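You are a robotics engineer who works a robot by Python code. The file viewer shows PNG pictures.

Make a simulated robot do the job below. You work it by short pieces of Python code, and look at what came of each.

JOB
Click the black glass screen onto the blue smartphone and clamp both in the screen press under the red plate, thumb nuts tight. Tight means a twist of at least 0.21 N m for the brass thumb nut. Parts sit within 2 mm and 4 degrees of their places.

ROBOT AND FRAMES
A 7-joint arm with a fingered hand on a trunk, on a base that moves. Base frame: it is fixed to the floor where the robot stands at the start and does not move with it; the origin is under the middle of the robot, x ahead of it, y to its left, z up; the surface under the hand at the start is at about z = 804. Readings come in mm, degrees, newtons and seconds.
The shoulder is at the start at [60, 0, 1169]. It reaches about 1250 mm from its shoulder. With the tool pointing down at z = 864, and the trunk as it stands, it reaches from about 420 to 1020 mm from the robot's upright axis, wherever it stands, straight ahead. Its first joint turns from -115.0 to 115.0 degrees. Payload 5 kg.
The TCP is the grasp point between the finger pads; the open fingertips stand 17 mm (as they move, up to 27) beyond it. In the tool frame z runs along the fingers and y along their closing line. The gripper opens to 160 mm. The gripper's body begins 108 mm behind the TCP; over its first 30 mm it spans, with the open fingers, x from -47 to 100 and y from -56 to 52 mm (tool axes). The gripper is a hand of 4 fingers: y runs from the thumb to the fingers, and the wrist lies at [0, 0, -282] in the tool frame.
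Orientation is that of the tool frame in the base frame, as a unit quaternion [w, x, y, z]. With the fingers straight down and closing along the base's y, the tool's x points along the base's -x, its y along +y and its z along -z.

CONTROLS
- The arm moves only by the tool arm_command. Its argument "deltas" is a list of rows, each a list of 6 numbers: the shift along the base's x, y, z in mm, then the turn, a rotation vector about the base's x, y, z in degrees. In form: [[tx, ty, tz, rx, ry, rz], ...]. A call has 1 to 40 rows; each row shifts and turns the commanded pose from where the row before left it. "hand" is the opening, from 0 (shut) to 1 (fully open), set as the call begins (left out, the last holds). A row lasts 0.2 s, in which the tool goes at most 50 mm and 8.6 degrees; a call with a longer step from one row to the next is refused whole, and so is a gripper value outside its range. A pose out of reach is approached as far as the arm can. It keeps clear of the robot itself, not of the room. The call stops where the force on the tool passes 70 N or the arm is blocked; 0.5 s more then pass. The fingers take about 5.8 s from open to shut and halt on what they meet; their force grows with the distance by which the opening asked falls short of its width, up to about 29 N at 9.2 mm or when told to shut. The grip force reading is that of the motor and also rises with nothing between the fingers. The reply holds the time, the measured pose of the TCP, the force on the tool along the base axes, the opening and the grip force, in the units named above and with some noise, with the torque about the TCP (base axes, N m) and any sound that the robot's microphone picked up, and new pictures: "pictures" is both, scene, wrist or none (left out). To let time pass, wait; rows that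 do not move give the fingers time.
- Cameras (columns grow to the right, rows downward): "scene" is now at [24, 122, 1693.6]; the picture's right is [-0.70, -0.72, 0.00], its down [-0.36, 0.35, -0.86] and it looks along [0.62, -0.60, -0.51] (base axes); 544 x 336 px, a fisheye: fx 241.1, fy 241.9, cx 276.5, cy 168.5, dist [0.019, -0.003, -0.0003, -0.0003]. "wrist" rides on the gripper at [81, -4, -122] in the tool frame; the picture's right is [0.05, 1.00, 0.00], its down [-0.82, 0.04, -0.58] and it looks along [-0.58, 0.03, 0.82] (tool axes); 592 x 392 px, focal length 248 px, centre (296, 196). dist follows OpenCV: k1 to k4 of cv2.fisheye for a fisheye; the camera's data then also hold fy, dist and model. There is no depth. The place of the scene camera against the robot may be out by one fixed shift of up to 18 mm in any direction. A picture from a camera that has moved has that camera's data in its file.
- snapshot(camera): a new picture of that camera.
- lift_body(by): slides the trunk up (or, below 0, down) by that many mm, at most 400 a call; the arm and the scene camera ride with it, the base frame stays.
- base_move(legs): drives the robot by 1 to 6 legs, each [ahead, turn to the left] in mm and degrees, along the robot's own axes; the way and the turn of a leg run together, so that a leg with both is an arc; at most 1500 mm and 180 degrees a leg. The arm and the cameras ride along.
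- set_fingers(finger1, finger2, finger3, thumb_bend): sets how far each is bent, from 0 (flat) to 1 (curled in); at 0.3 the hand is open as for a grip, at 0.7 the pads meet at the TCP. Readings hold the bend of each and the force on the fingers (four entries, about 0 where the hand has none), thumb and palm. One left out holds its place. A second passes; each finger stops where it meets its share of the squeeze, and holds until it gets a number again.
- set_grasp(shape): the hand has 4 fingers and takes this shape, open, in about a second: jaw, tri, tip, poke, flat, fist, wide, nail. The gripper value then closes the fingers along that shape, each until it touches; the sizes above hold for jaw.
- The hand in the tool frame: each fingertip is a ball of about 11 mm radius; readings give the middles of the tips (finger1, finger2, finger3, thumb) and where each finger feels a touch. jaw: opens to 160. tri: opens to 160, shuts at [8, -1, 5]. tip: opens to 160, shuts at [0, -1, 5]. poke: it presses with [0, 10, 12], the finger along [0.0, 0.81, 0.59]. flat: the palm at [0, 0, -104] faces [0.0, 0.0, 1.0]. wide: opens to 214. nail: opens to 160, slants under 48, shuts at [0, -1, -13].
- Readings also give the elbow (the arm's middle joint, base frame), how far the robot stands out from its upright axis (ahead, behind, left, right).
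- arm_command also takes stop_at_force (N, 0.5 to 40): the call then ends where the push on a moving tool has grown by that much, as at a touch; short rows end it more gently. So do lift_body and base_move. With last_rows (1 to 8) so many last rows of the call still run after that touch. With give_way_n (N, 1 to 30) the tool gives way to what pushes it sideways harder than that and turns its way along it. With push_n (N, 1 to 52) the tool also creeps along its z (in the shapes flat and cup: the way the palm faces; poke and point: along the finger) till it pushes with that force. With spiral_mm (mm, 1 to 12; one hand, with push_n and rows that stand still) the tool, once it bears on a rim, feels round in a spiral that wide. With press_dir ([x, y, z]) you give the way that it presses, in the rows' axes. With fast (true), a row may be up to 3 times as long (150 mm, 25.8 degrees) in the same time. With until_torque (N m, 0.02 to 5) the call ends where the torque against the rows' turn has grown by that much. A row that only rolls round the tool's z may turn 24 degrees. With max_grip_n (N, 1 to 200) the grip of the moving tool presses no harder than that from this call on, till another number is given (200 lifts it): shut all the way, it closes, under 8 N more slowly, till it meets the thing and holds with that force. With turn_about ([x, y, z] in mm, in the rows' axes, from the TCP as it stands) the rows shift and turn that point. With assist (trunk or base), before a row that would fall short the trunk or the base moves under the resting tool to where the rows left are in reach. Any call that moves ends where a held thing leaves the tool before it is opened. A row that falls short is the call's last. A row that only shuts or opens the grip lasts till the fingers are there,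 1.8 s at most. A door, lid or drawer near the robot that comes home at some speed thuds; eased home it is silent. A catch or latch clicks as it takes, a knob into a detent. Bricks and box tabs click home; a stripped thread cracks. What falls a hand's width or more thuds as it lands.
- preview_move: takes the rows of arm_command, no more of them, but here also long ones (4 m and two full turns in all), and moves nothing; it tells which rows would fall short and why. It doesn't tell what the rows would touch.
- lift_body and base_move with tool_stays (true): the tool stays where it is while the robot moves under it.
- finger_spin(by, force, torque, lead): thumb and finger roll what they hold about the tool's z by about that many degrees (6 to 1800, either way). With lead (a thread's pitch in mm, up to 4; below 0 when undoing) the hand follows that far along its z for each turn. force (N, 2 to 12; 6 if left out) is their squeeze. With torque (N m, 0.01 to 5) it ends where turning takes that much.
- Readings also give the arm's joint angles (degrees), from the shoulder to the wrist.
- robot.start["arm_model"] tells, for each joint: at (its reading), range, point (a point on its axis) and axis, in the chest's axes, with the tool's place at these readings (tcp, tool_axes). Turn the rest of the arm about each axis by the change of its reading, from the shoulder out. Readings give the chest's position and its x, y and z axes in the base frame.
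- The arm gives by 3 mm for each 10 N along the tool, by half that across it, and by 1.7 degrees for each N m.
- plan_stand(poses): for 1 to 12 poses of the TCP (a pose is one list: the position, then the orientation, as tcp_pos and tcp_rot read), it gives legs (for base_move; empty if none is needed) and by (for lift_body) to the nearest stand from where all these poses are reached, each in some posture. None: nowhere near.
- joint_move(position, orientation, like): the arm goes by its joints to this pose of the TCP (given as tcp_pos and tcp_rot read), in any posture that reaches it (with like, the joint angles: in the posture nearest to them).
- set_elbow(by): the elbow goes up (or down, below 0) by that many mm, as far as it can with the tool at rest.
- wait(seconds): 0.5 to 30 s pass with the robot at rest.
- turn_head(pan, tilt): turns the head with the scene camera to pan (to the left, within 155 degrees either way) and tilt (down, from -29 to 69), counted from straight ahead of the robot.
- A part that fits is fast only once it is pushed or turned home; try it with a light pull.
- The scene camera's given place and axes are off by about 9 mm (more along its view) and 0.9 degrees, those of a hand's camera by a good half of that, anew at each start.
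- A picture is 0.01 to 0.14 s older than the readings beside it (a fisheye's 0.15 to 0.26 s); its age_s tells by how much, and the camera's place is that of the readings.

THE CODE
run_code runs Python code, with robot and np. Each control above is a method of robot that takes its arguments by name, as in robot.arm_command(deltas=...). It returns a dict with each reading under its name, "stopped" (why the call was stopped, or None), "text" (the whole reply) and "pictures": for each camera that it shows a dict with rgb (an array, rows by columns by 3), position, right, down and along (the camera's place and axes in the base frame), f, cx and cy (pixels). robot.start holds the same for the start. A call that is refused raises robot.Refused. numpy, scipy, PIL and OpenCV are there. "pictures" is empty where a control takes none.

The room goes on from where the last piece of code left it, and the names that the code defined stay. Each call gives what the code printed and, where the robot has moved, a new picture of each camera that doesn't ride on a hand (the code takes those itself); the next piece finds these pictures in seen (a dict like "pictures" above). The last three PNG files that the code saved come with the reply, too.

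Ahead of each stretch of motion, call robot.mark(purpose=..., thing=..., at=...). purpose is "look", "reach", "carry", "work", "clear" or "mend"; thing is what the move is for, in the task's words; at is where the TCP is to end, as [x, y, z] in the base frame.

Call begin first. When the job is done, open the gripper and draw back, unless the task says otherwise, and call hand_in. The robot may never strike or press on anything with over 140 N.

Request:
begin()

```text
The code runs in /workdir/runs/start0.
time: 0.0
tcp_pos: [634.6, 66.5, 1129.5]
tcp_rot: [-0.001, 0.0, 1.0, -0.001]
ft_force: [0.1, -0.5, 0.8]
ft_torque: [0.01, 0.02, 0.03]
gripper_width: 160.0
grip_force: 0.2
shape: jaw
bend: [0.3, 0.3, 0.3, 0.3]
finger forces: [0.0, 0.0, 0.0, 0.0, 0.0, 0.0]
fingertips: [[29.7, 90.4, 6.3], [0.8, 90.3, 6.9], [-30.2, 89.2, 7.6], [-0.2, -92.6, 4.0]]
joint angles: [19.2, 18.0, 30.9, 109.5, -11.1, 55.5, -73.3]
elbow: [247.2, -38.5, 1631.4]
trunk travel left (down, up): [-524.0, 466.0]
robot x, y, heading: [-1.4, 1.8, -0.0]
stands out: [697.0, 310.0, 350.0, 350.0]
chest position: [-0.0, 0.5, 1172.5]
chest axes: [[1.0, 0.0, -0.0001], [0.0, 1.0, -0.0001], [0.0001, 0.0001, 1.0]]
head pan, tilt: [-44.1, 30.4]
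at 0 s; pictures: scene
```

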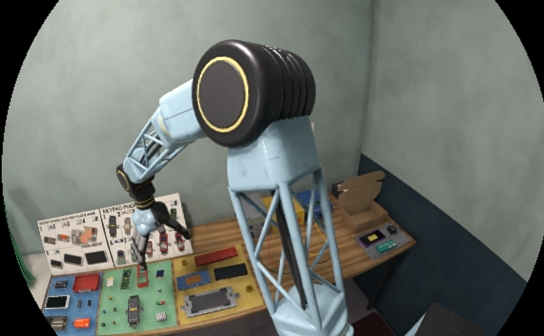

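```python
from PIL import Image
import cv2
print(robot.start.keys())
print(robot.start['arm_model'])
def save(p,name,scale=2,crop=None):
    im=Image.fromarray(p['rgb'])
    if crop: im=im.crop(crop)
    im=im.resize((int(im.width*scale),int(im.height*scale)),Image.LANCZOS)
    im.save(name)
s=robot.snapshot(camera='scene'); print(s.keys())
S0=s['pictures']['scene']
print({k:v for k,v in S0.items() if k!='rgb'})
w=robot.snapshot(camera='wrist')
W0=w['pictures']['wrist']
print({k:v for k,v in W0.items() if k!='rgb'})
save(S0,'s0.png',5,(20,180,300,336))
save(W0,'w0.png',2)
```

```text
dict_keys(['stopped', 'text', 'time', 'tcp_pos', 'tcp_rot', 'ft_force', 'ft_torque', 'gripper_width', 'grip_force', 'shape', 'bend', 'finger forces', 'fingertips', 'joint angles', 'elbow', 'trunk travel left (down, up)', 'robot x, y, heading', 'stands out', 'chest position', 'chest axes', 'head pan, tilt', 'pictures', 'arm_model'])
{'at': [19.25, 17.96, 30.89, 109.49, -11.06, 55.47, -73.29], 'range': [[-112.0, 112.0], [-18.0, 155.0], [-147.0, 147.0], [2.0, 147.0], [-164.0, 164.0], [-115.0, 115.0], [-172.0, 172.0]], 'point': [[59.9, -0.1, -103.9], [59.9, -0.1, -3.9], [103.5, -15.3, 138.5], [245.8, -41.5, 459.5], [387.6, -7.6, 410.9], [634.8, 66.7, 233.3], [634.8, 66.7, 163.3]], 'axis': [[0.0001, 0.0001, -1.0], [0.3297, 0.9441, 0.0001], [0.291, -0.1017, 0.9513], [-0.1782, 0.9712, 0.1584], [0.789, 0.2372, -0.5668], [-0.2877, 0.9577, 0.0003], [-0.0001, 0.0003, -1.0]], 'slides': [False, False, False, False, False, False, False], 'tcp': [634.8, 66.8, -48.4], 'tool_axes': [[-1.0, -0.0002, 0.0001], [-0.0002, 1.0, 0.0003], [-0.0001, 0.0003, -1.0]]}
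dict_keys(['stopped', 'text', 'taken', 'pictures'])
{'position': array([  24. ,  122. , 1693.6]), 'right': array([-6.96e-01, -7.18e-01,  1.00e-04]), 'down': array([-0.3634,  0.3521, -0.8625]), 'along': array([ 0.6193, -0.6004, -0.506 ]), 'f': 241.1, 'cx': 276.5, 'cy': 168.5, 'fy': 241.9, 'dist': array([ 0.019 , -0.003 , -0.0003, -0.0003]), 'model': 'fisheye', 'age_s': 0.194}
{'position': array([ 553.5,   63.7, 1251.2]), 'right': array([-5.270e-02,  9.987e-01, -6.000e-04]), 'down': array([0.8154, 0.0434, 0.5772]), 'along': array([ 0.5764,  0.0299, -0.8166]), 'f': 247.5, 'cx': 296.0, 'cy': 196.0, 'age_s': 0.097}
at 0 s; pictures: s0.png, w0.png
```

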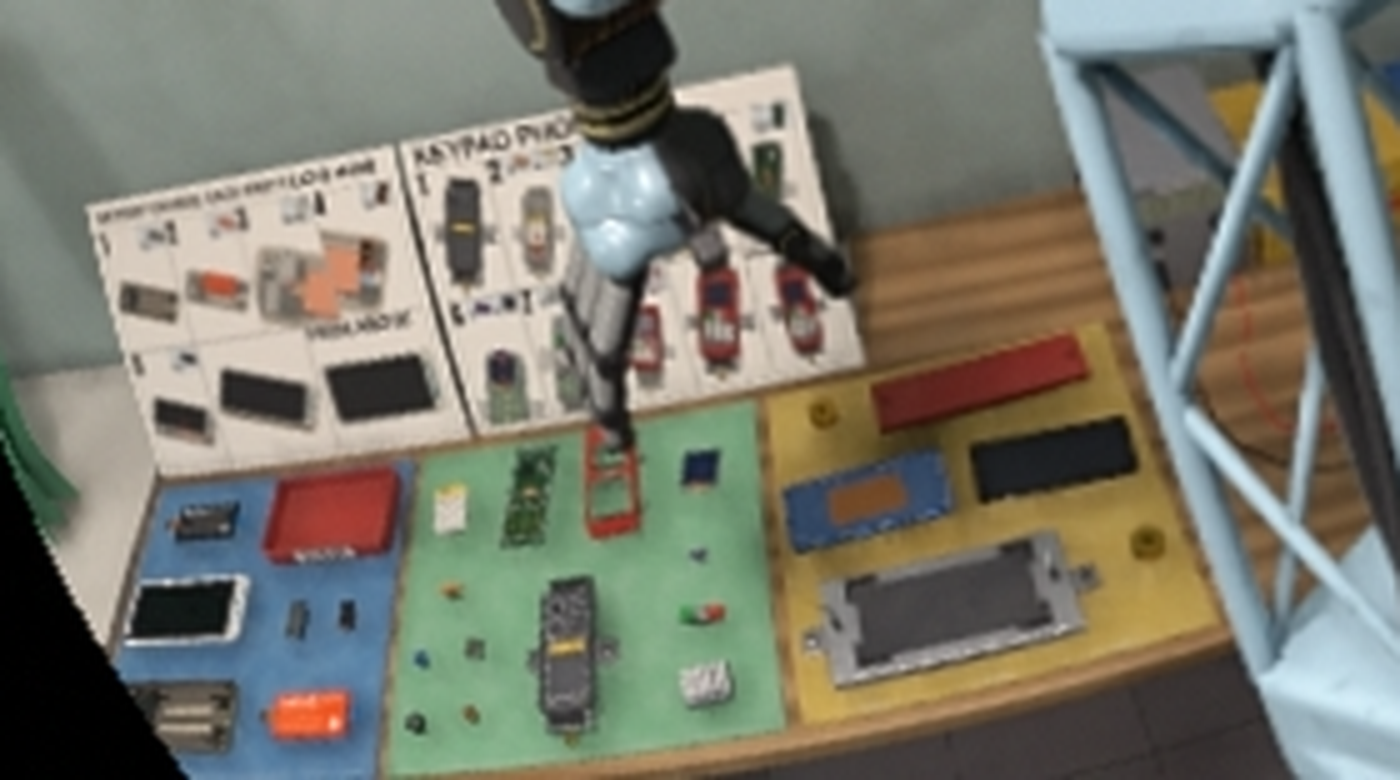

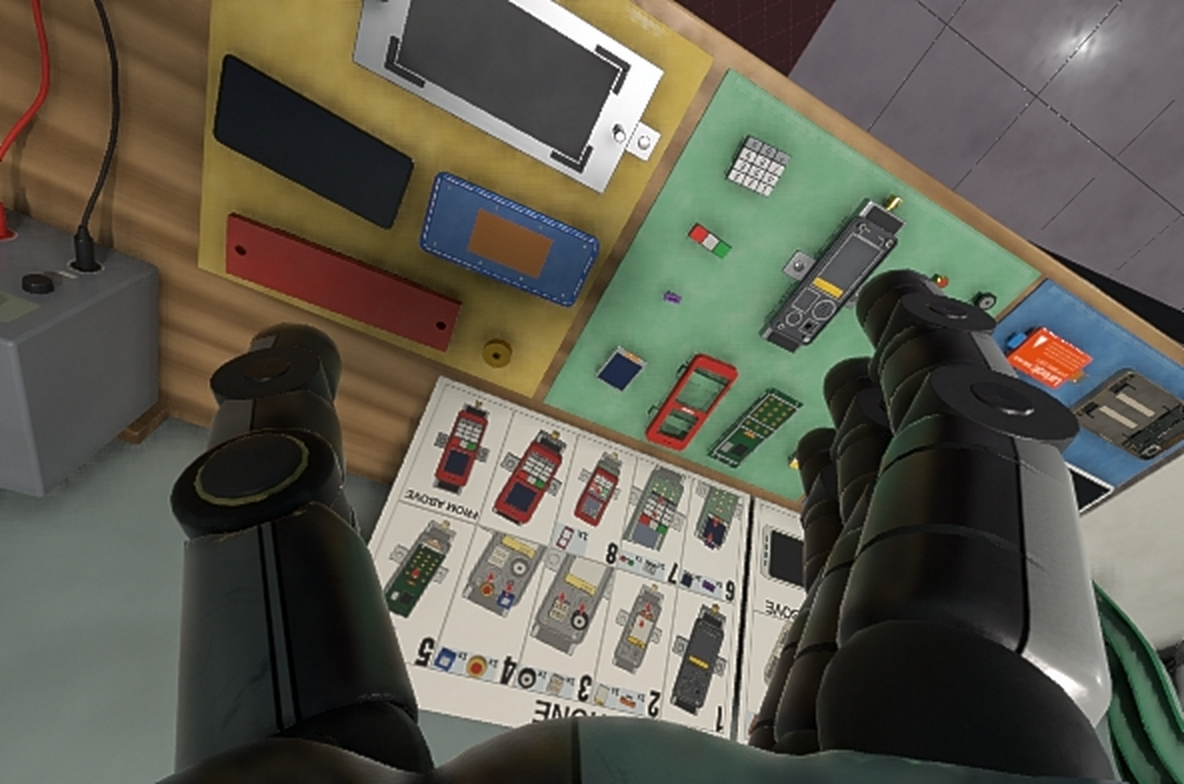

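```python
from PIL import ImageDraw
def proj(p,P):
    P=np.asarray(P,float); d=P-p['position']
    x=d@p['right']; y=d@p['down']; z=d@p['along']
    if p.get('model')=='fisheye':
        r=np.hypot(x,y); th=np.arctan2(r,z); k=p['dist']
        td=th*(1+k[0]*th**2+k[1]*th**4+k[2]*th**6+k[3]*th**8)
        s=td/np.maximum(r,1e-9)
        return np.stack([p['f']*x*s+p['cx'],p['fy']*y*s+p['cy']],-1)
    z=np.where(z>1,z,np.nan)
    return np.stack([p['f']*x/z+p['cx'],p['f']*y/z+p['cy']],-1)
def ray(p,u,v):
    if p.get('model')=='fisheye':
        a=(u-p['cx'])/p['f']; b=(v-p['cy'])/p['fy']; td=np.hypot(a,b); k=p['dist']; th=td
        for _ in range(20): th=td/(1+k[0]*th**2+k[1]*th**4+k[2]*th**6+k[3]*th**8)
        d=np.sin(th)*(a*p['right']+b*p['down'])/max(td,1e-9)+np.cos(th)*p['along']
    else:
        d=(u-p['cx'])/p['f']*p['right']+(v-p['cy'])/p['f']*p['down']+p['along']
    return d/np.linalg.norm(d)
def onz(p,u,v,z):
    d=ray(p,u,v); return p['position']+d*(z-p['position'][2])/d[2]
def topview(p,name,z,xr,yr,s=3,grid=20):
    # image up=+x, left=+y
    xs=np.arange(xr[1],xr[0],-1/s); ys=np.arange(yr[1],yr[0],-1/s)
    X,Y=np.meshgrid(xs,ys,indexing='ij')
    uv=np.nan_to_num(proj(p,np.stack([X,Y,np.full_like(X,z)],-1)),nan=-10).astype(np.float32)
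    im=cv2.remap(p['rgb'],uv[...,0],uv[...,1],cv2.INTER_CUBIC)
    I=Image.fromarray(im); D=ImageDraw.Draw(I,'RGBA')
    if grid:
        for x in range(int(np.ceil(xr[0]/grid)*grid),int(xr[1]),grid):
            D.line([(0,(xr[1]-x)*s),(I.width,(xr[1]-x)*s)],fill=(255,255,255,50)); D.text((0,(xr[1]-x)*s),str(x),fill=(0,255,255,255))
        for y in range(int(np.ceil(yr[0]/grid)*grid),int(yr[1]),grid):
            D.line([((yr[1]-y)*s,0),((yr[1]-y)*s,I.height)],fill=(255,255,255,50)); D.text(((yr[1]-y)*s,0),str(y),fill=(0,255,255,255))
    I.save(name); return im
topview(W0,'a.png',806,(440,860),(-320,140),2.5)
topview(S0,'b.png',806,(440,860),(-320,140),2.5)
save(W0,'c.png',5,(90,0,370,210))
```

```text
at 0 s; pictures: a.png, b.png, c.png
```

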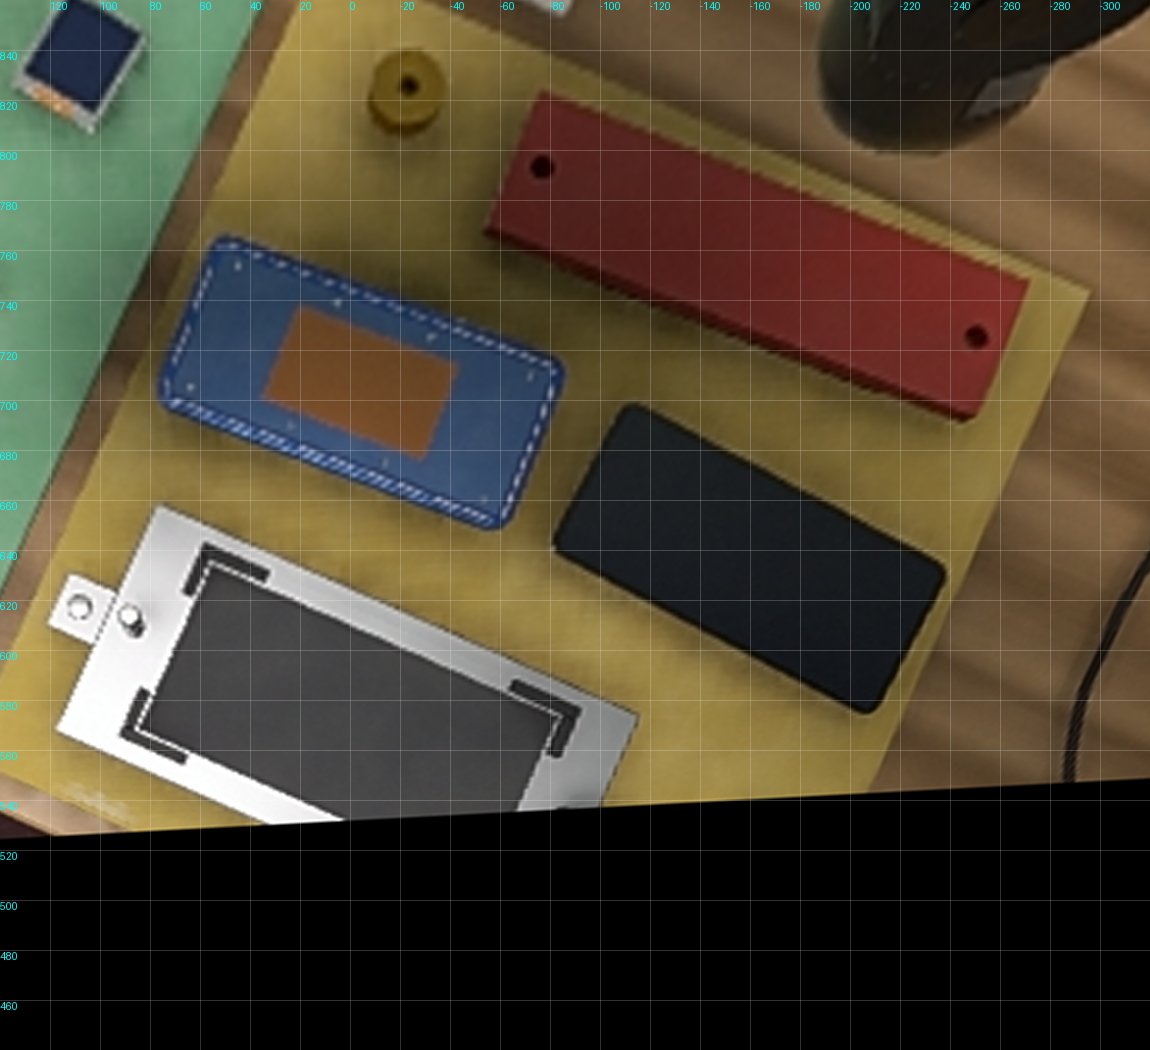

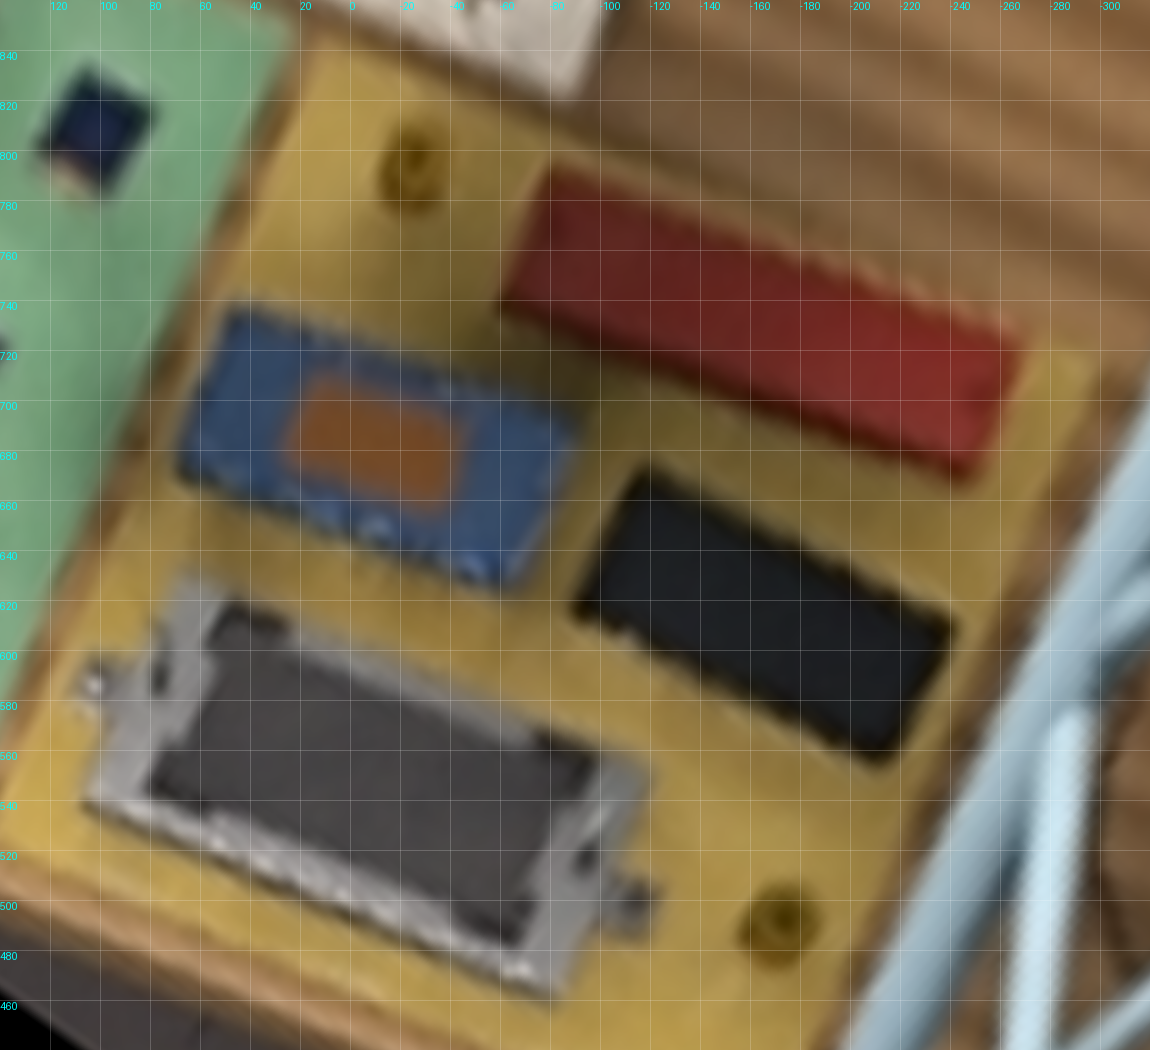

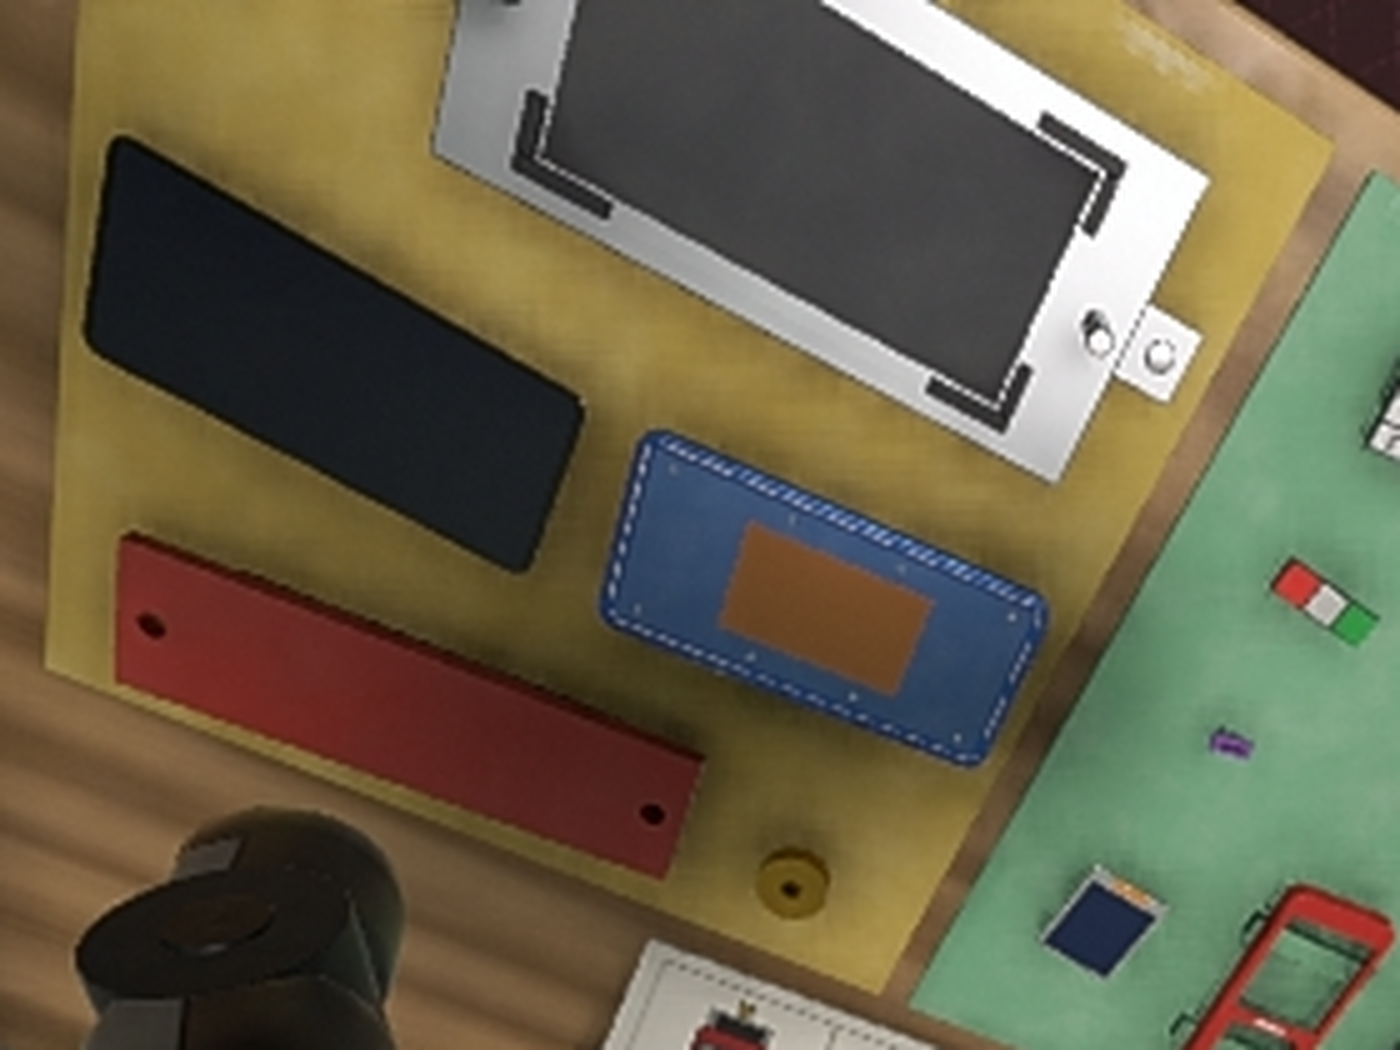

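```python
from scipy.spatial.transform import Rotation as Rot
def Rq(q): return Rot.from_quat([q[1],q[2],q[3],q[0]])
R0=Rot.from_matrix(np.diag([-1.,1,-1]))
def Ryaw(a): return Rot.from_euler('z',a,degrees=True)*R0
def quat(R): q=R.as_quat(); return [q[3],q[0],q[1],q[2]]
last=robot.start
def st(r,extra=()):
    global last
    last=r
    e=(Rq(r['tcp_rot'])*R0.inv()).as_euler('zyx',degrees=True)
    print('t',r['time'],'pos',np.round(r['tcp_pos'],1),'yaw,ty,tx',np.round(e,2),'F',r['ft_force'],'T',r['ft_torque'],'w',r['gripper_width'],'g',r['grip_force'],'stop',r['stopped'])
    for k in extra: print('   ',k,r.get(k))
    for k in r:
        if 'sound' in k or 'hear' in k: print('   ',k,r[k])
    return r
def rows_to(pos,R=None,v=40,w=7.5,n=None):
    p0=np.array(last['tcp_pos']); d=np.array(pos,float)-p0
    rv=np.zeros(3) if R is None else (R*Rq(last['tcp_rot']).inv()).as_rotvec(degrees=True)
    if n is None: n=int(max(1,np.ceil(np.linalg.norm(d)/v),np.ceil(np.linalg.norm(rv)/w)))
    return [list(map(float,np.r_[d/n,rv/n])) for _ in range(n)]
def go(pos,yaw=None,v=40,w=7.5,n=None,tail=0,**kw):
    R=None if yaw is None else (Ryaw(yaw) if np.isscalar(yaw) else yaw)
    return st(robot.arm_command(deltas=rows_to(pos,R,v,w,n)+[[0]*6]*tail,**kw))
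V={}
def shot(name,n=6):
    ps=[robot.snapshot(camera='wrist')['pictures']['wrist'] for _ in range(n)]
    p=dict(ps[-1]); p['rgbf']=np.mean([q['rgb'].astype(np.float32) for q in ps],0); p['rgb']=np.clip(p['rgbf']+.5,0,255).astype(np.uint8)
    for k in ('position','right','down','along'): p[k]=np.mean([q[k] for q in ps],0)
    p['sd']=np.std([q['position'] for q in ps],0)
    p['tcp']=np.array(last['tcp_pos']); p['rot']=list(last['tcp_rot']); p['tips']=np.array(last['fingertips'])
    V[name]=p; return p
p=shot('v0'); print(p['position'],p['sd'])
robot.mark(purpose='reach',thing='black glass screen',at=[635,-160,822])
go([637,45,1075],-58); p=shot('v1'); print(p['position'],p['sd']); save(p,'a.png',2)
go([640,12,1010],-116.8); p=shot('v2'); print(p['position'],p['sd']); save(p,'b.png',2)
print(last['text'])
```

```text
[ 553.5   63.7 1251.2] [0.00000000e+00 7.10542736e-15 0.00000000e+00]
t 2.8 pos [ 637.1   45.1 1073.8] yaw,ty,tx [-5.79e+01 -1.60e-01  4.00e-02] F [-0.4, 0.1, -0.1] T [-0.02, -0.03, -0.02] w 160.0 g 0.0 stop None
[ 590.3  112.8 1195.8] [1.13686838e-13 0.00000000e+00 0.00000000e+00]
t 4.8 pos [ 641.9   12.7 1008.7] yaw,ty,tx [-1.1697e+02  1.6000e-01  4.0000e-02] F [0.6, -0.7, 0.1] T [0.01, -0.02, 0.03] w 160.0 g 0.2 stop None
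[ 676.1   86.8 1132.7] [0. 0. 0.]
time: 4.8
tcp_pos: [641.9, 12.7, 1008.7]
tcp_rot: [-0.001, 0.853, 0.523, -0.001]
ft_force: [0.6, -0.7, 0.1]
ft_torque: [0.01, -0.02, 0.03]
gripper_width: 160.0
grip_force: 0.2
shape: jaw
bend: [0.3, 0.3, 0.3, 0.3]
finger forces: [0.0, 0.0, 0.1, 0.1, 0.0, 0.0]
fingertips: [[30.0, 90.2, 6.5], [0.3, 89.9, 6.2], [-30.0, 89.4, 6.1], [-0.2, -92.6, 4.0]]
joint angles: [1.7, 24.6, 3.6, 114.3, -2.3, 41.3, 30.3]
elbow: [309.5, -5.3, 1603.4]
joints allow a turn about the tool's z of: [200.0, -250.0]
trunk travel left (down, up): [-524.0, 466.0]
robot x, y, heading: [-1.4, 1.8, -0.0]
stands out: [752.0, 310.0, 350.0, 350.0]
chest position: [-0.1, 0.6, 1172.5]
chest axes: [[1.0, 0.0, 0.0], [0.0, 1.0, -0.0002], [0.0, 0.0002, 1.0]]
head pan, tilt: [-44.1, 30.4]
at 5 s; pictures: scene, a.png, b.png
```

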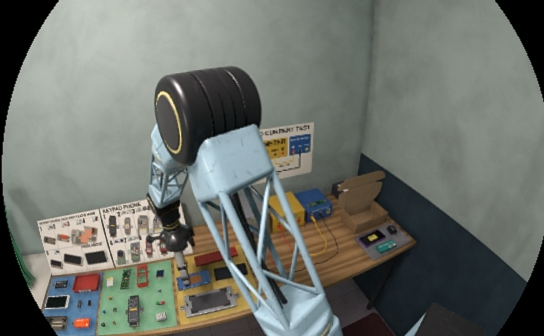

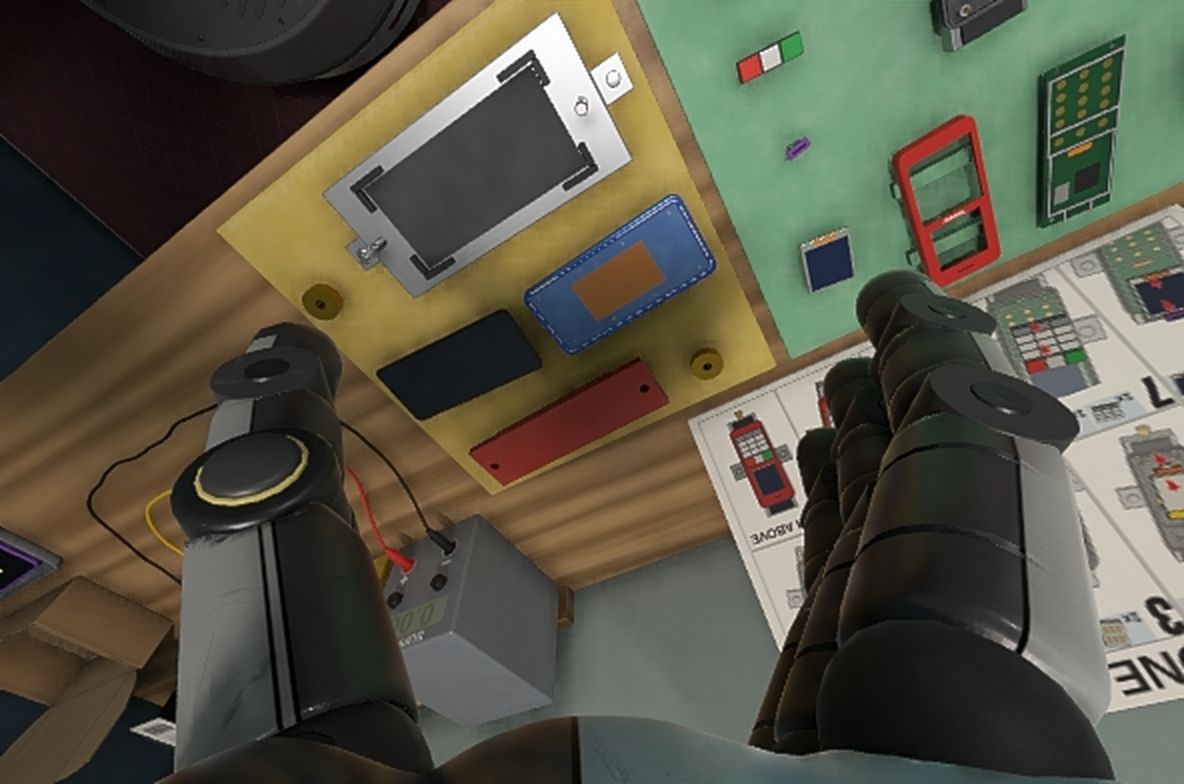

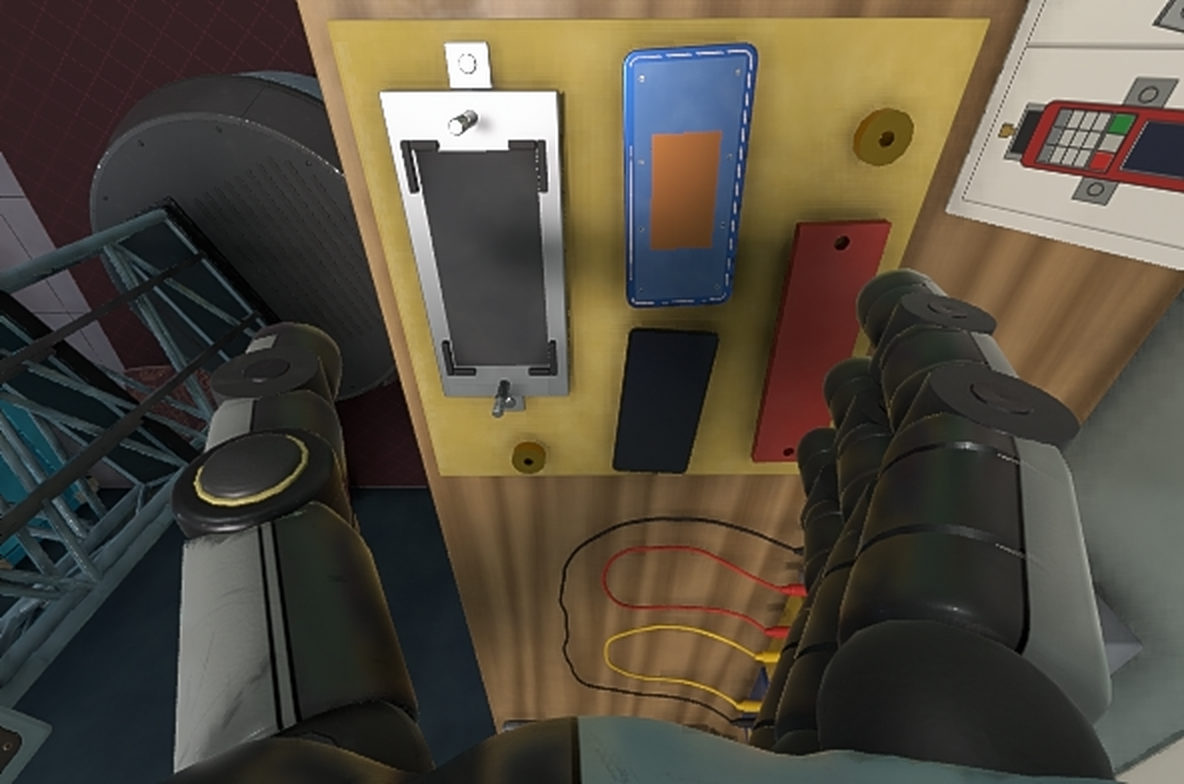

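```python
np.set_printoptions(suppress=True,precision=2,linewidth=160)
go([638,-85,915],-116.8); p=shot('v3'); print(p['position']); save(p,'a.png',2.5)
save(V['v2'],'b.png',4.5,(170,0,480,250))
```

```text
t 6.1 pos [634.1 -85.7 914.9] yaw,ty,tx [-116.82    0.     -0.  ] F [-0.1, 0.4, -0.1] T [0.0, 0.01, 0.02] w 160.0 g 0.0 stop None
[ 667.4  -13.6 1037.8]
at 6 s; pictures: scene, a.png, b.png
```

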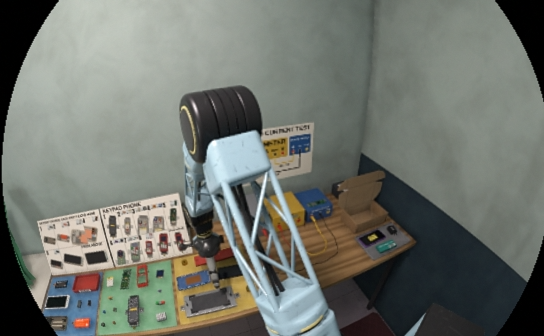

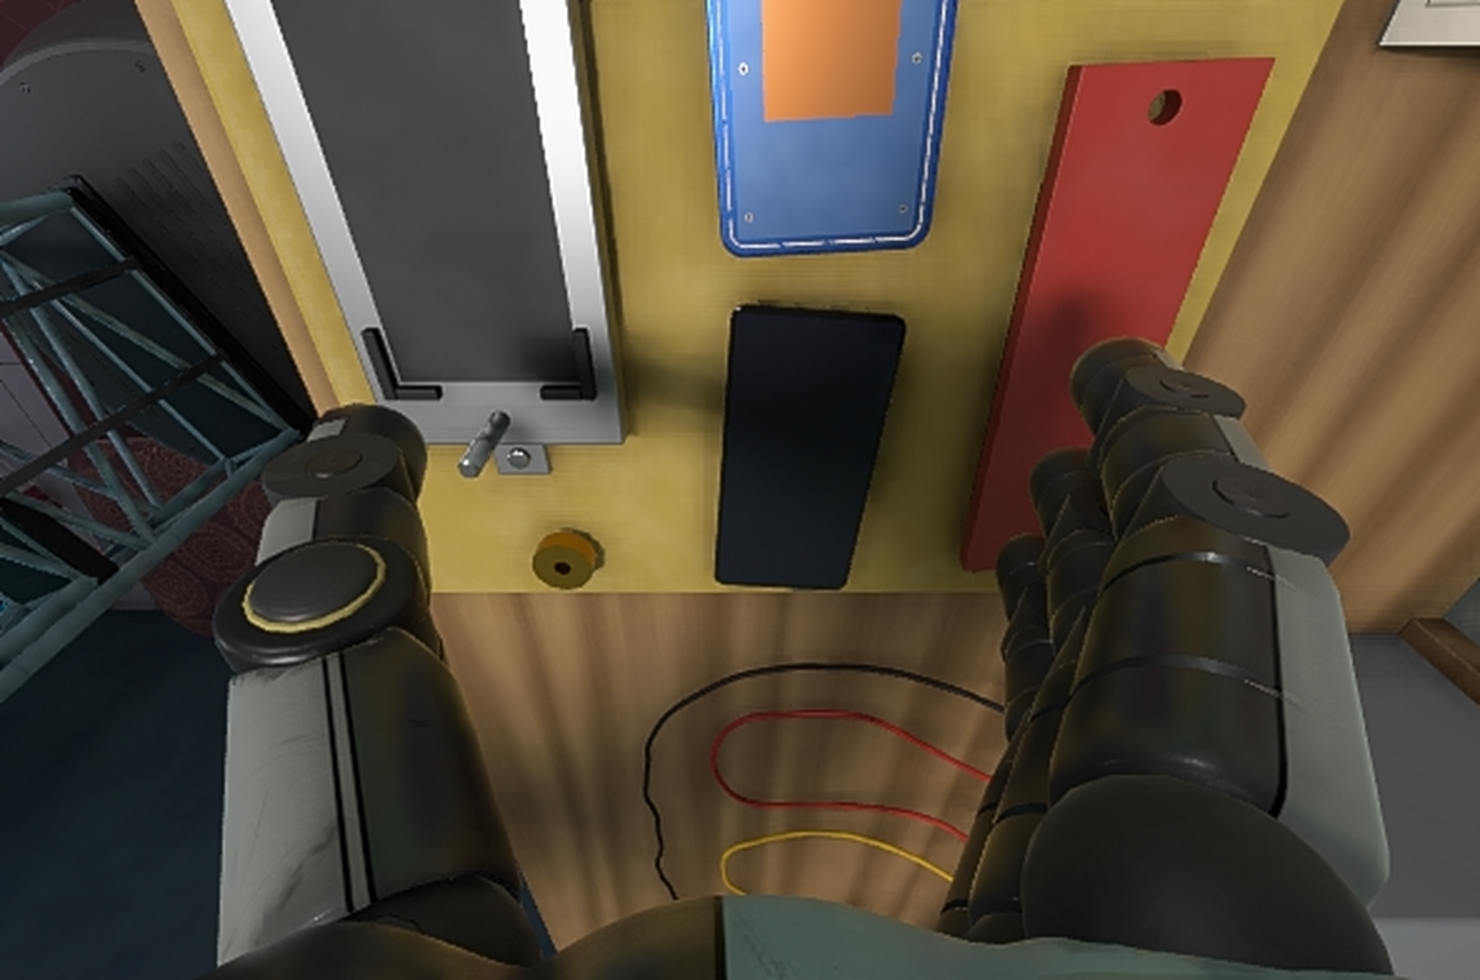

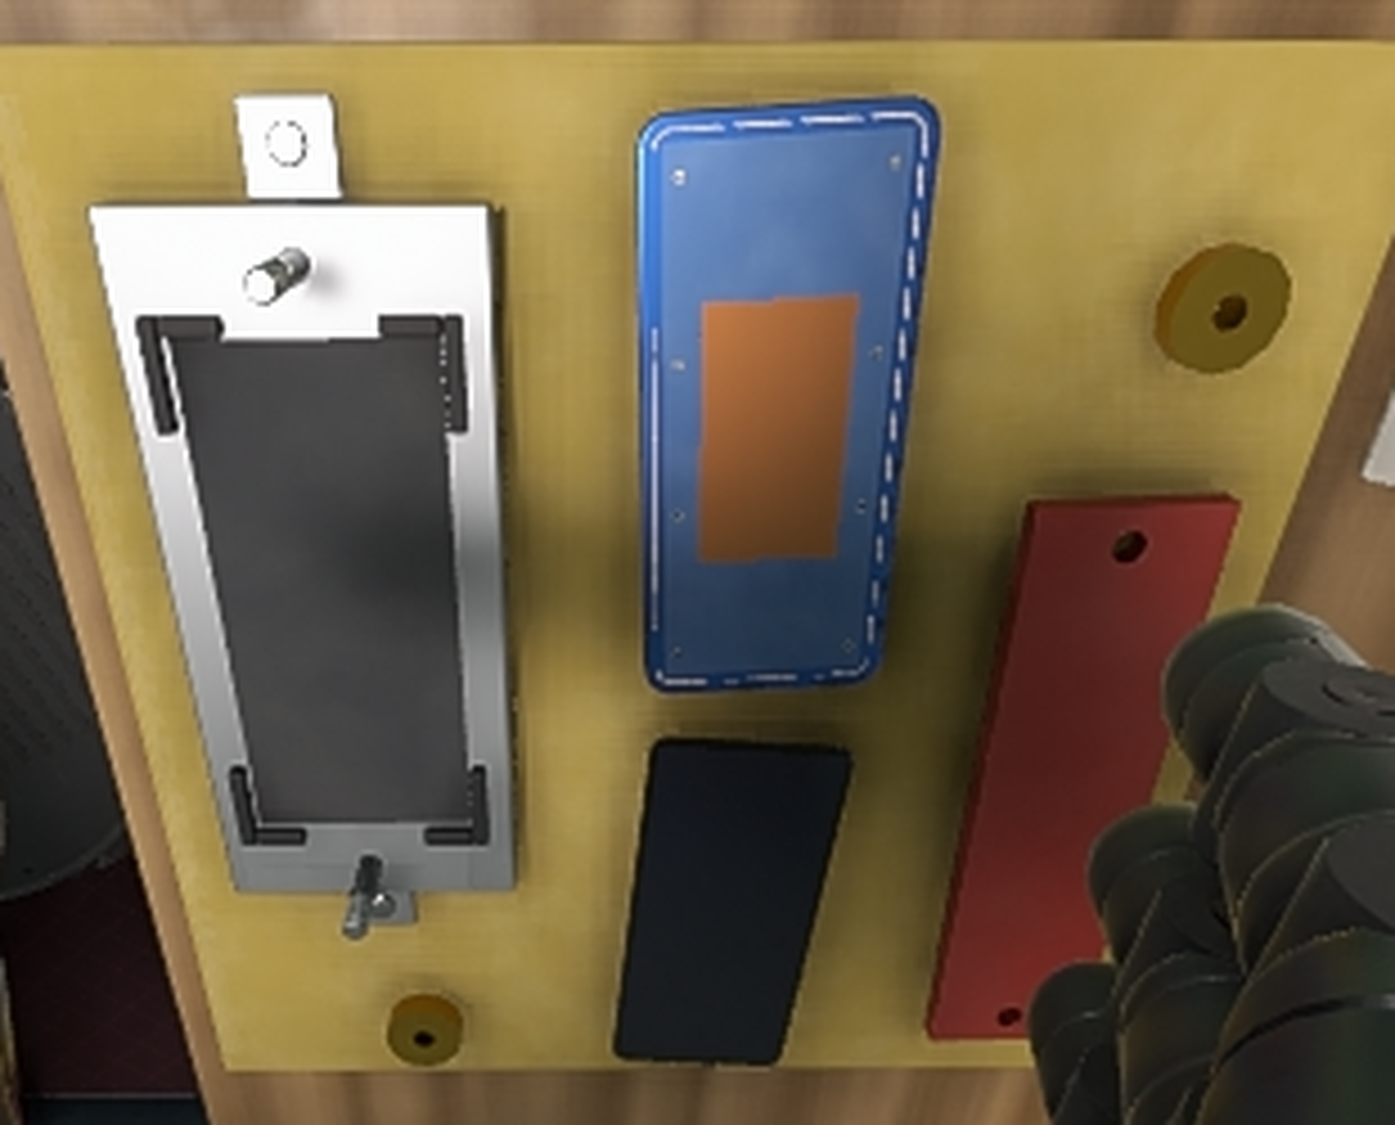

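```python
s=robot.snapshot(camera='wrist'); print(s['text'],s['taken']); a=s['pictures']['wrist']
b=robot.snapshot(camera='wrist')['pictures']['wrist']
print(a['position'],b['position'],np.std(a['rgb'].astype(float)-b['rgb']), np.std(a['rgb'].astype(float)-V['v3']['rgb']))
st(robot.wait(seconds=0.5),['joint angles','chest position','chest axes'])
c=robot.snapshot(camera='wrist')['pictures']['wrist']; print(c['position'],np.std(a['rgb'].astype(float)-c['rgb']))
for k,p in V.items():
    R=Rq(p['rot']); print(k,R.inv().apply(p['position']-p['tcp']),np.round(R.inv().apply(p['right']),4).tolist(),np.round(R.inv().apply(p['along']),4).tolist())
AM=robot.start['arm_model']
def fk(r):
    q=np.array(r['joint angles'])-AM['at']; P=np.array(AM['tcp']); R=Rot.from_matrix(np.array(AM['tool_axes']).T)
    for i in range(6,-1,-1):
        Ri=Rot.from_rotvec(np.array(AM['axis'][i])*q[i],degrees=True); P=Ri.apply(P-AM['point'][i])+AM['point'][i]; R=Ri*R
    return P+r['chest position']
print(fk(last),fk(robot.start))
```

```text
taken 
[ 667.4  -13.6 1037.8] [ 667.4  -13.6 1037.8] 2.6697376580931644 0.9117535803799991
t 6.6 pos [634.2 -85.8 915.1] yaw,ty,tx [-116.82   -0.06   -0.1 ] F [-0.1, -0.8, -0.3] T [-0.03, 0.0, 0.05] w 160.0 g 0.2 stop None
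    joint angles [10.4, 32.7, 2.2, 116.3, -2.5, 31.1, 20.4]
    chest position [-0.0, 0.4, 1172.5]
    chest axes [[1.0, -0.0001, -0.0001], [0.0001, 1.0, 0.0], [0.0001, 0.0, 1.0]]
[ 667.4  -13.6 1037.9] 8.462520975305504
v0 [  81.34   -3.04 -121.53] [0.0527, 0.9987, -0.0013] [-0.578, 0.0315, 0.8154]
v1 [  82.12   -3.33 -122.07] [0.0503, 0.9988, -0.0009] [-0.5767, 0.0297, 0.8164]
v2 [  81.47   -3.47 -124.04] [0.052, 0.9986, 0.0001] [-0.5785, 0.03, 0.8152]
v3 [  79.37   -2.81 -122.9 ] [0.0515, 0.9986, 0.0002] [-0.578, 0.0296, 0.8156]
[633.45 -86.92 911.12] [ 634.52   67.71 1123.68]
at 7 s; pictures: scene
```

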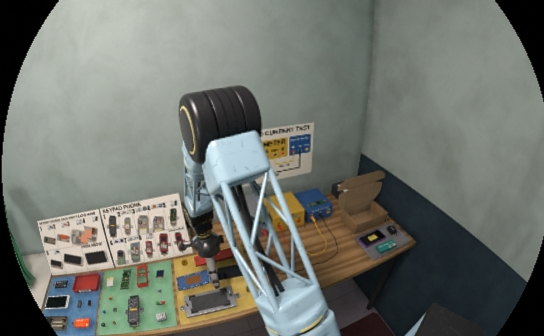

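```python
from scipy.optimize import least_squares
def px(x,y,s,o=(0,0)): return (x/s+o[0]-.5,y/s+o[1]-.5)
obs={'v0':{k:px(*v,5,(90,0)) for k,v in dict(n1=(790,889),hA=(652,814),hB=(151,626),sA=(1099,341),mN1=(879,995),mB=(46,667),mA=(1332,145),o1=(748,520),o2=(934,602),o3=(895,697),o4=(719,625),p1=(1210,180),p2=(1056,483),p3=(433,151)).items()},
'v1':{k:px(*v,2) for k,v in dict(n1=(707,366.5),hA=(644,388.5),hB=(495,466.5),n2=(320,304),sA=(580,107),sB=(363,254),mN2=(217,231),mB=(492,494),mN1=(776,367),o1=(571,284),o2=(643,240),o3=(666,279),o4=(598,322),p1=(558,13),p2=(632,158),p3=(416,297),p4=(324,193)).items()},
'v2':{**{k:px(*v,4.5,(170,0)) for k,v in dict(n1=(1229,312),hA=(1129,546),hB=(1009,1017),n2=(423,1039),sA=(260,287),sB=(353,929),mN2=(226,1070),o1=(699,563),o2=(702,301),o3=(861,294),o4=(836,556),p1=(90,206),p2=(490,205),p3=(513,888),p4=(236,890)).items()},'mA':px(329,19,2),'mN1':px(990,19,2)},
'v3':{k:px(*v,2.5) for k,v in dict(hA=(1164,107),n2=(562,568),sB=(468,467),o1=(765,122),o4=(893,115),p3=(622,443)).items()}}
OFF=np.array([81.,-4,-122])
def camR(p): 
    return Rot.from_matrix(np.array([p['right'],p['down'],p['along']]).T)
RC=Rot.concatenate([Rq(p['rot']).inv()*camR(p) for p in V.values()]).mean()
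def toolpose(p,src='cam'):
    if src=='cam':
        Rt=camR(p)*RC.inv(); return p['position']-Rt.apply(OFF),Rt
    return p['tcp'],Rq(p['rot'])
def cal(p,m,src='cam',e=None):
    T,Rt=toolpose(p,src)
    if e is not None: T=T+e[:3]; Rt=Rot.from_rotvec(e[3:6],degrees=True)*Rt
    M=(Rt*RC*Rot.from_rotvec(m[3:6],degrees=True)).as_matrix()
    q=dict(p); q.update(position=T+Rt.apply(OFF+m[:3]),right=M[:,0],down=M[:,1],along=M[:,2],cx=295.5,cy=195.5,f=p['f']*(1+(m[6]/100 if len(m)>6 else 0)))
    return q
names=sorted({k for o in obs.values() for k in o})
X0=np.array([np.mean([onz(V[v],*o[k],815) for v,o in obs.items() if k in o],0) for k in names])
for src in ('cam','tcp'):
    def res(x):
        m=x[:7]; X=x[7:].reshape(-1,3); r=[m[:3]/4,m[3:6]/.5,m[6:]/1]
        for v,o in obs.items():
            c=cal(V[v],m,src)
            for k,uv in o.items(): r.append((proj(c,X[names.index(k)])-uv)/.4)
        return np.concatenate(r)
    f=least_squares(res,np.r_[np.zeros(7),X0.ravel()]); sd=np.sqrt(np.diag(np.linalg.inv(f.jac.T@f.jac)))
    print(src,f.cost*2,len(f.fun)-len(f.x),f.x[:7],sd[:7])
    for k,X in zip(names,f.x[7:].reshape(-1,3)): print('  ',k,X)
    if src=='cam': M0=f.x[:7].copy(); P3=dict(zip(names,f.x[7:].reshape(-1,3)))
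```

```text
cam 128.13196689997858 54 [ 6.48 -3.89 -2.13 -0.26  0.74 -0.07 -1.21] [1.21 0.79 3.98 0.11 0.11 0.2  0.46]
   hA [786.94 -73.47 812.45]
   hB [ 718.44 -243.62  817.26]
   mA [550.49 158.8  799.63]
   mB [ 744.4  -303.    796.88]
   mN1 [879.44  15.85 803.28]
   mN2 [ 419.69 -148.15  812.26]
   n1 [819.55 -19.99 811.64]
   n2 [ 504.53 -163.04  814.78]
   o1 [668.88 -26.66 812.65]
   o2 [692.23  39.6  819.63]
   o3 [730.53  24.21 814.77]
   o4 [706.69 -40.63 814.74]
   p1 [561.69 118.91 818.96]
   p2 [650.89  80.   811.88]
   p3 [ 567.91 -111.88  813.79]
   p4 [480.79 -67.44 822.43]
   sA [600.17  88.2  856.06]
   sB [523.9  -82.72 846.88]
tcp 72.86312277833072 54 [ 6.67 -2.74 -2.01  0.02  0.88 -0.33  0.31] [1.19 0.79 3.98 0.11 0.11 0.2  0.46]
   hA [784.64 -69.94 815.09]
   hB [ 719.75 -240.31  814.81]
   mA [551.21 157.1  796.49]
   mB [ 748.5  -303.32  790.21]
   mN1 [875.22  17.58 805.63]
   mN2 [ 422.9  -150.95  806.35]
   n1 [815.98 -17.34 815.18]
   n2 [ 509.52 -160.22  814.61]
   o1 [669.5  -25.12 814.68]
   o2 [692.14  39.76 821.47]
   o3 [729.48  25.04 817.42]
   o4 [706.42 -38.45 817.12]
   p1 [562.96 117.17 816.96]
   p2 [651.53  79.1  812.67]
   p3 [ 570.21 -111.07  811.74]
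   p4 [484.09 -68.88 819.04]
   sA [601.43  86.95 854.96]
   sB [528.11 -81.17 847.11]
at 7 s; pictures: none, as the robot has not moved
```

```python
_proj=proj; _ray=ray
def proj(p,P):
    if 'k1' not in p: return _proj(p,P)
    d=np.asarray(P,float)-p['position']; z=d@p['along']; z=np.where(z>1,z,np.nan)
    x=d@p['right']/z; y=d@p['down']/z; r2=np.minimum(x*x+y*y,3); s=1+p['k1']*r2
    return np.stack([p['f']*x*s+p['cx'],p['f']*y*s+p['cy']],-1)
def ray(p,u,v):
    if 'k1' not in p: return _ray(p,u,v)
    a=(u-p['cx'])/p['f']; b=(v-p['cy'])/p['f']; x,y=a,b
    for _ in range(20): s=1+p['k1']*(x*x+y*y); x,y=a/s,b/s
    d=x*p['right']+y*p['down']+p['along']; return d/np.linalg.norm(d)
_cal=cal
def cal(p,m,src='cam',e=None):
    q=_cal(p,m,src,e); q['k1']=m[7]/100; q['cx']+=m[8]; q['cy']+=m[9]; return q
MS=np.array([4,4,4,.5,.5,.5,1,3,2,2])
grp=[['mA','mB','mN1','mN2'],['o1','o2','o3','o4'],['p1','p2','p3','p4'],['sA','sB'],['hA','hB'],['n1','n2']]
for src in ('cam','tcp'):
    def res(x):
        m=x[:10]; X=x[10:].reshape(-1,3); r=[m/MS]
        for v,o in obs.items():
            c=cal(V[v],m,src)
            for k,uv in o.items(): r.append((proj(c,X[names.index(k)])-uv)/.4)
        for g in grp:
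            z=np.array([X[names.index(k),2] for k in g]); r.append((z[1:]-z[0])/.1)
        return np.concatenate(r)
    f=least_squares(res,np.r_[np.zeros(10),X0.ravel()]); sd=np.sqrt(np.diag(np.linalg.inv(f.jac.T@f.jac)))
    print(src,f.cost*2,len(f.fun)-len(f.x),f.x[:10],sd[:10])
    for k,X in zip(names,f.x[10:].reshape(-1,3)): print('  ',k,X)
    globals()['M_'+src]=f.x[:10].copy(); globals()['P_'+src]=dict(zip(names,f.x[10:].reshape(-1,3)))
```

```text
cam 182.3035225733616 66 [ 9.92 -4.06 -2.33 -0.34  0.77 -0.47  0.15  0.53 -0.8   0.19] [1.18 0.8  3.98 0.28 0.13 0.18 0.49 0.41 0.49 1.15]
   hA [786.2  -70.64 812.2 ]
   hB [ 721.16 -243.05  812.21]
   mA [551.05 157.61 800.48]
   mB [ 744.38 -294.57  800.48]
   mN1 [878.32  17.81 800.49]
   mN2 [ 417.69 -155.18  800.49]
   n1 [817.54 -16.84 812.73]
   n2 [ 506.91 -162.65  812.74]
   o1 [669.39 -25.06 812.24]
   o2 [693.22  39.74 812.25]
   o3 [730.65  25.44 812.24]
   o4 [707.35 -39.13 812.24]
   p1 [561.18 118.88 812.94]
   p2 [650.65  80.72 812.93]
   p3 [ 569.71 -110.64  812.93]
   p4 [479.75 -71.27 812.95]
   sA [599.81  88.39 847.55]
   sB [526.7  -81.14 847.53]
tcp 100.78524358832726 66 [10.47 -2.99 -1.95 -0.38  1.12 -0.78  1.86  0.81  0.1   2.02] [1.15 0.79 3.98 0.28 0.13 0.18 0.5  0.42 0.5  1.17]
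   hA [785.   -67.62 811.16]
   hB [ 721.96 -236.62  811.17]
   mA [552.12 154.8  797.28]
   mB [ 746.52 -289.41  797.28]
   mN1 [876.18  18.87 797.28]
   mN2 [ 424.09 -154.78  797.29]
   n1 [815.09 -14.74 812.15]
   n2 [ 512.51 -158.88  812.16]
   o1 [669.95 -23.51 812.23]
   o2 [692.99  39.93 812.23]
   o3 [729.69  26.2  812.23]
   o4 [707.18 -36.99 812.23]
   p1 [562.8  116.51 811.07]
   p2 [651.18  79.63 811.06]
   p3 [ 572.66 -108.72  811.06]
   p4 [484.7  -71.17 811.08]
   sA [601.1   86.96 846.4 ]
   sB [530.92 -79.45 846.39]
at 7 s; pictures: none, as the robot has not moved
```

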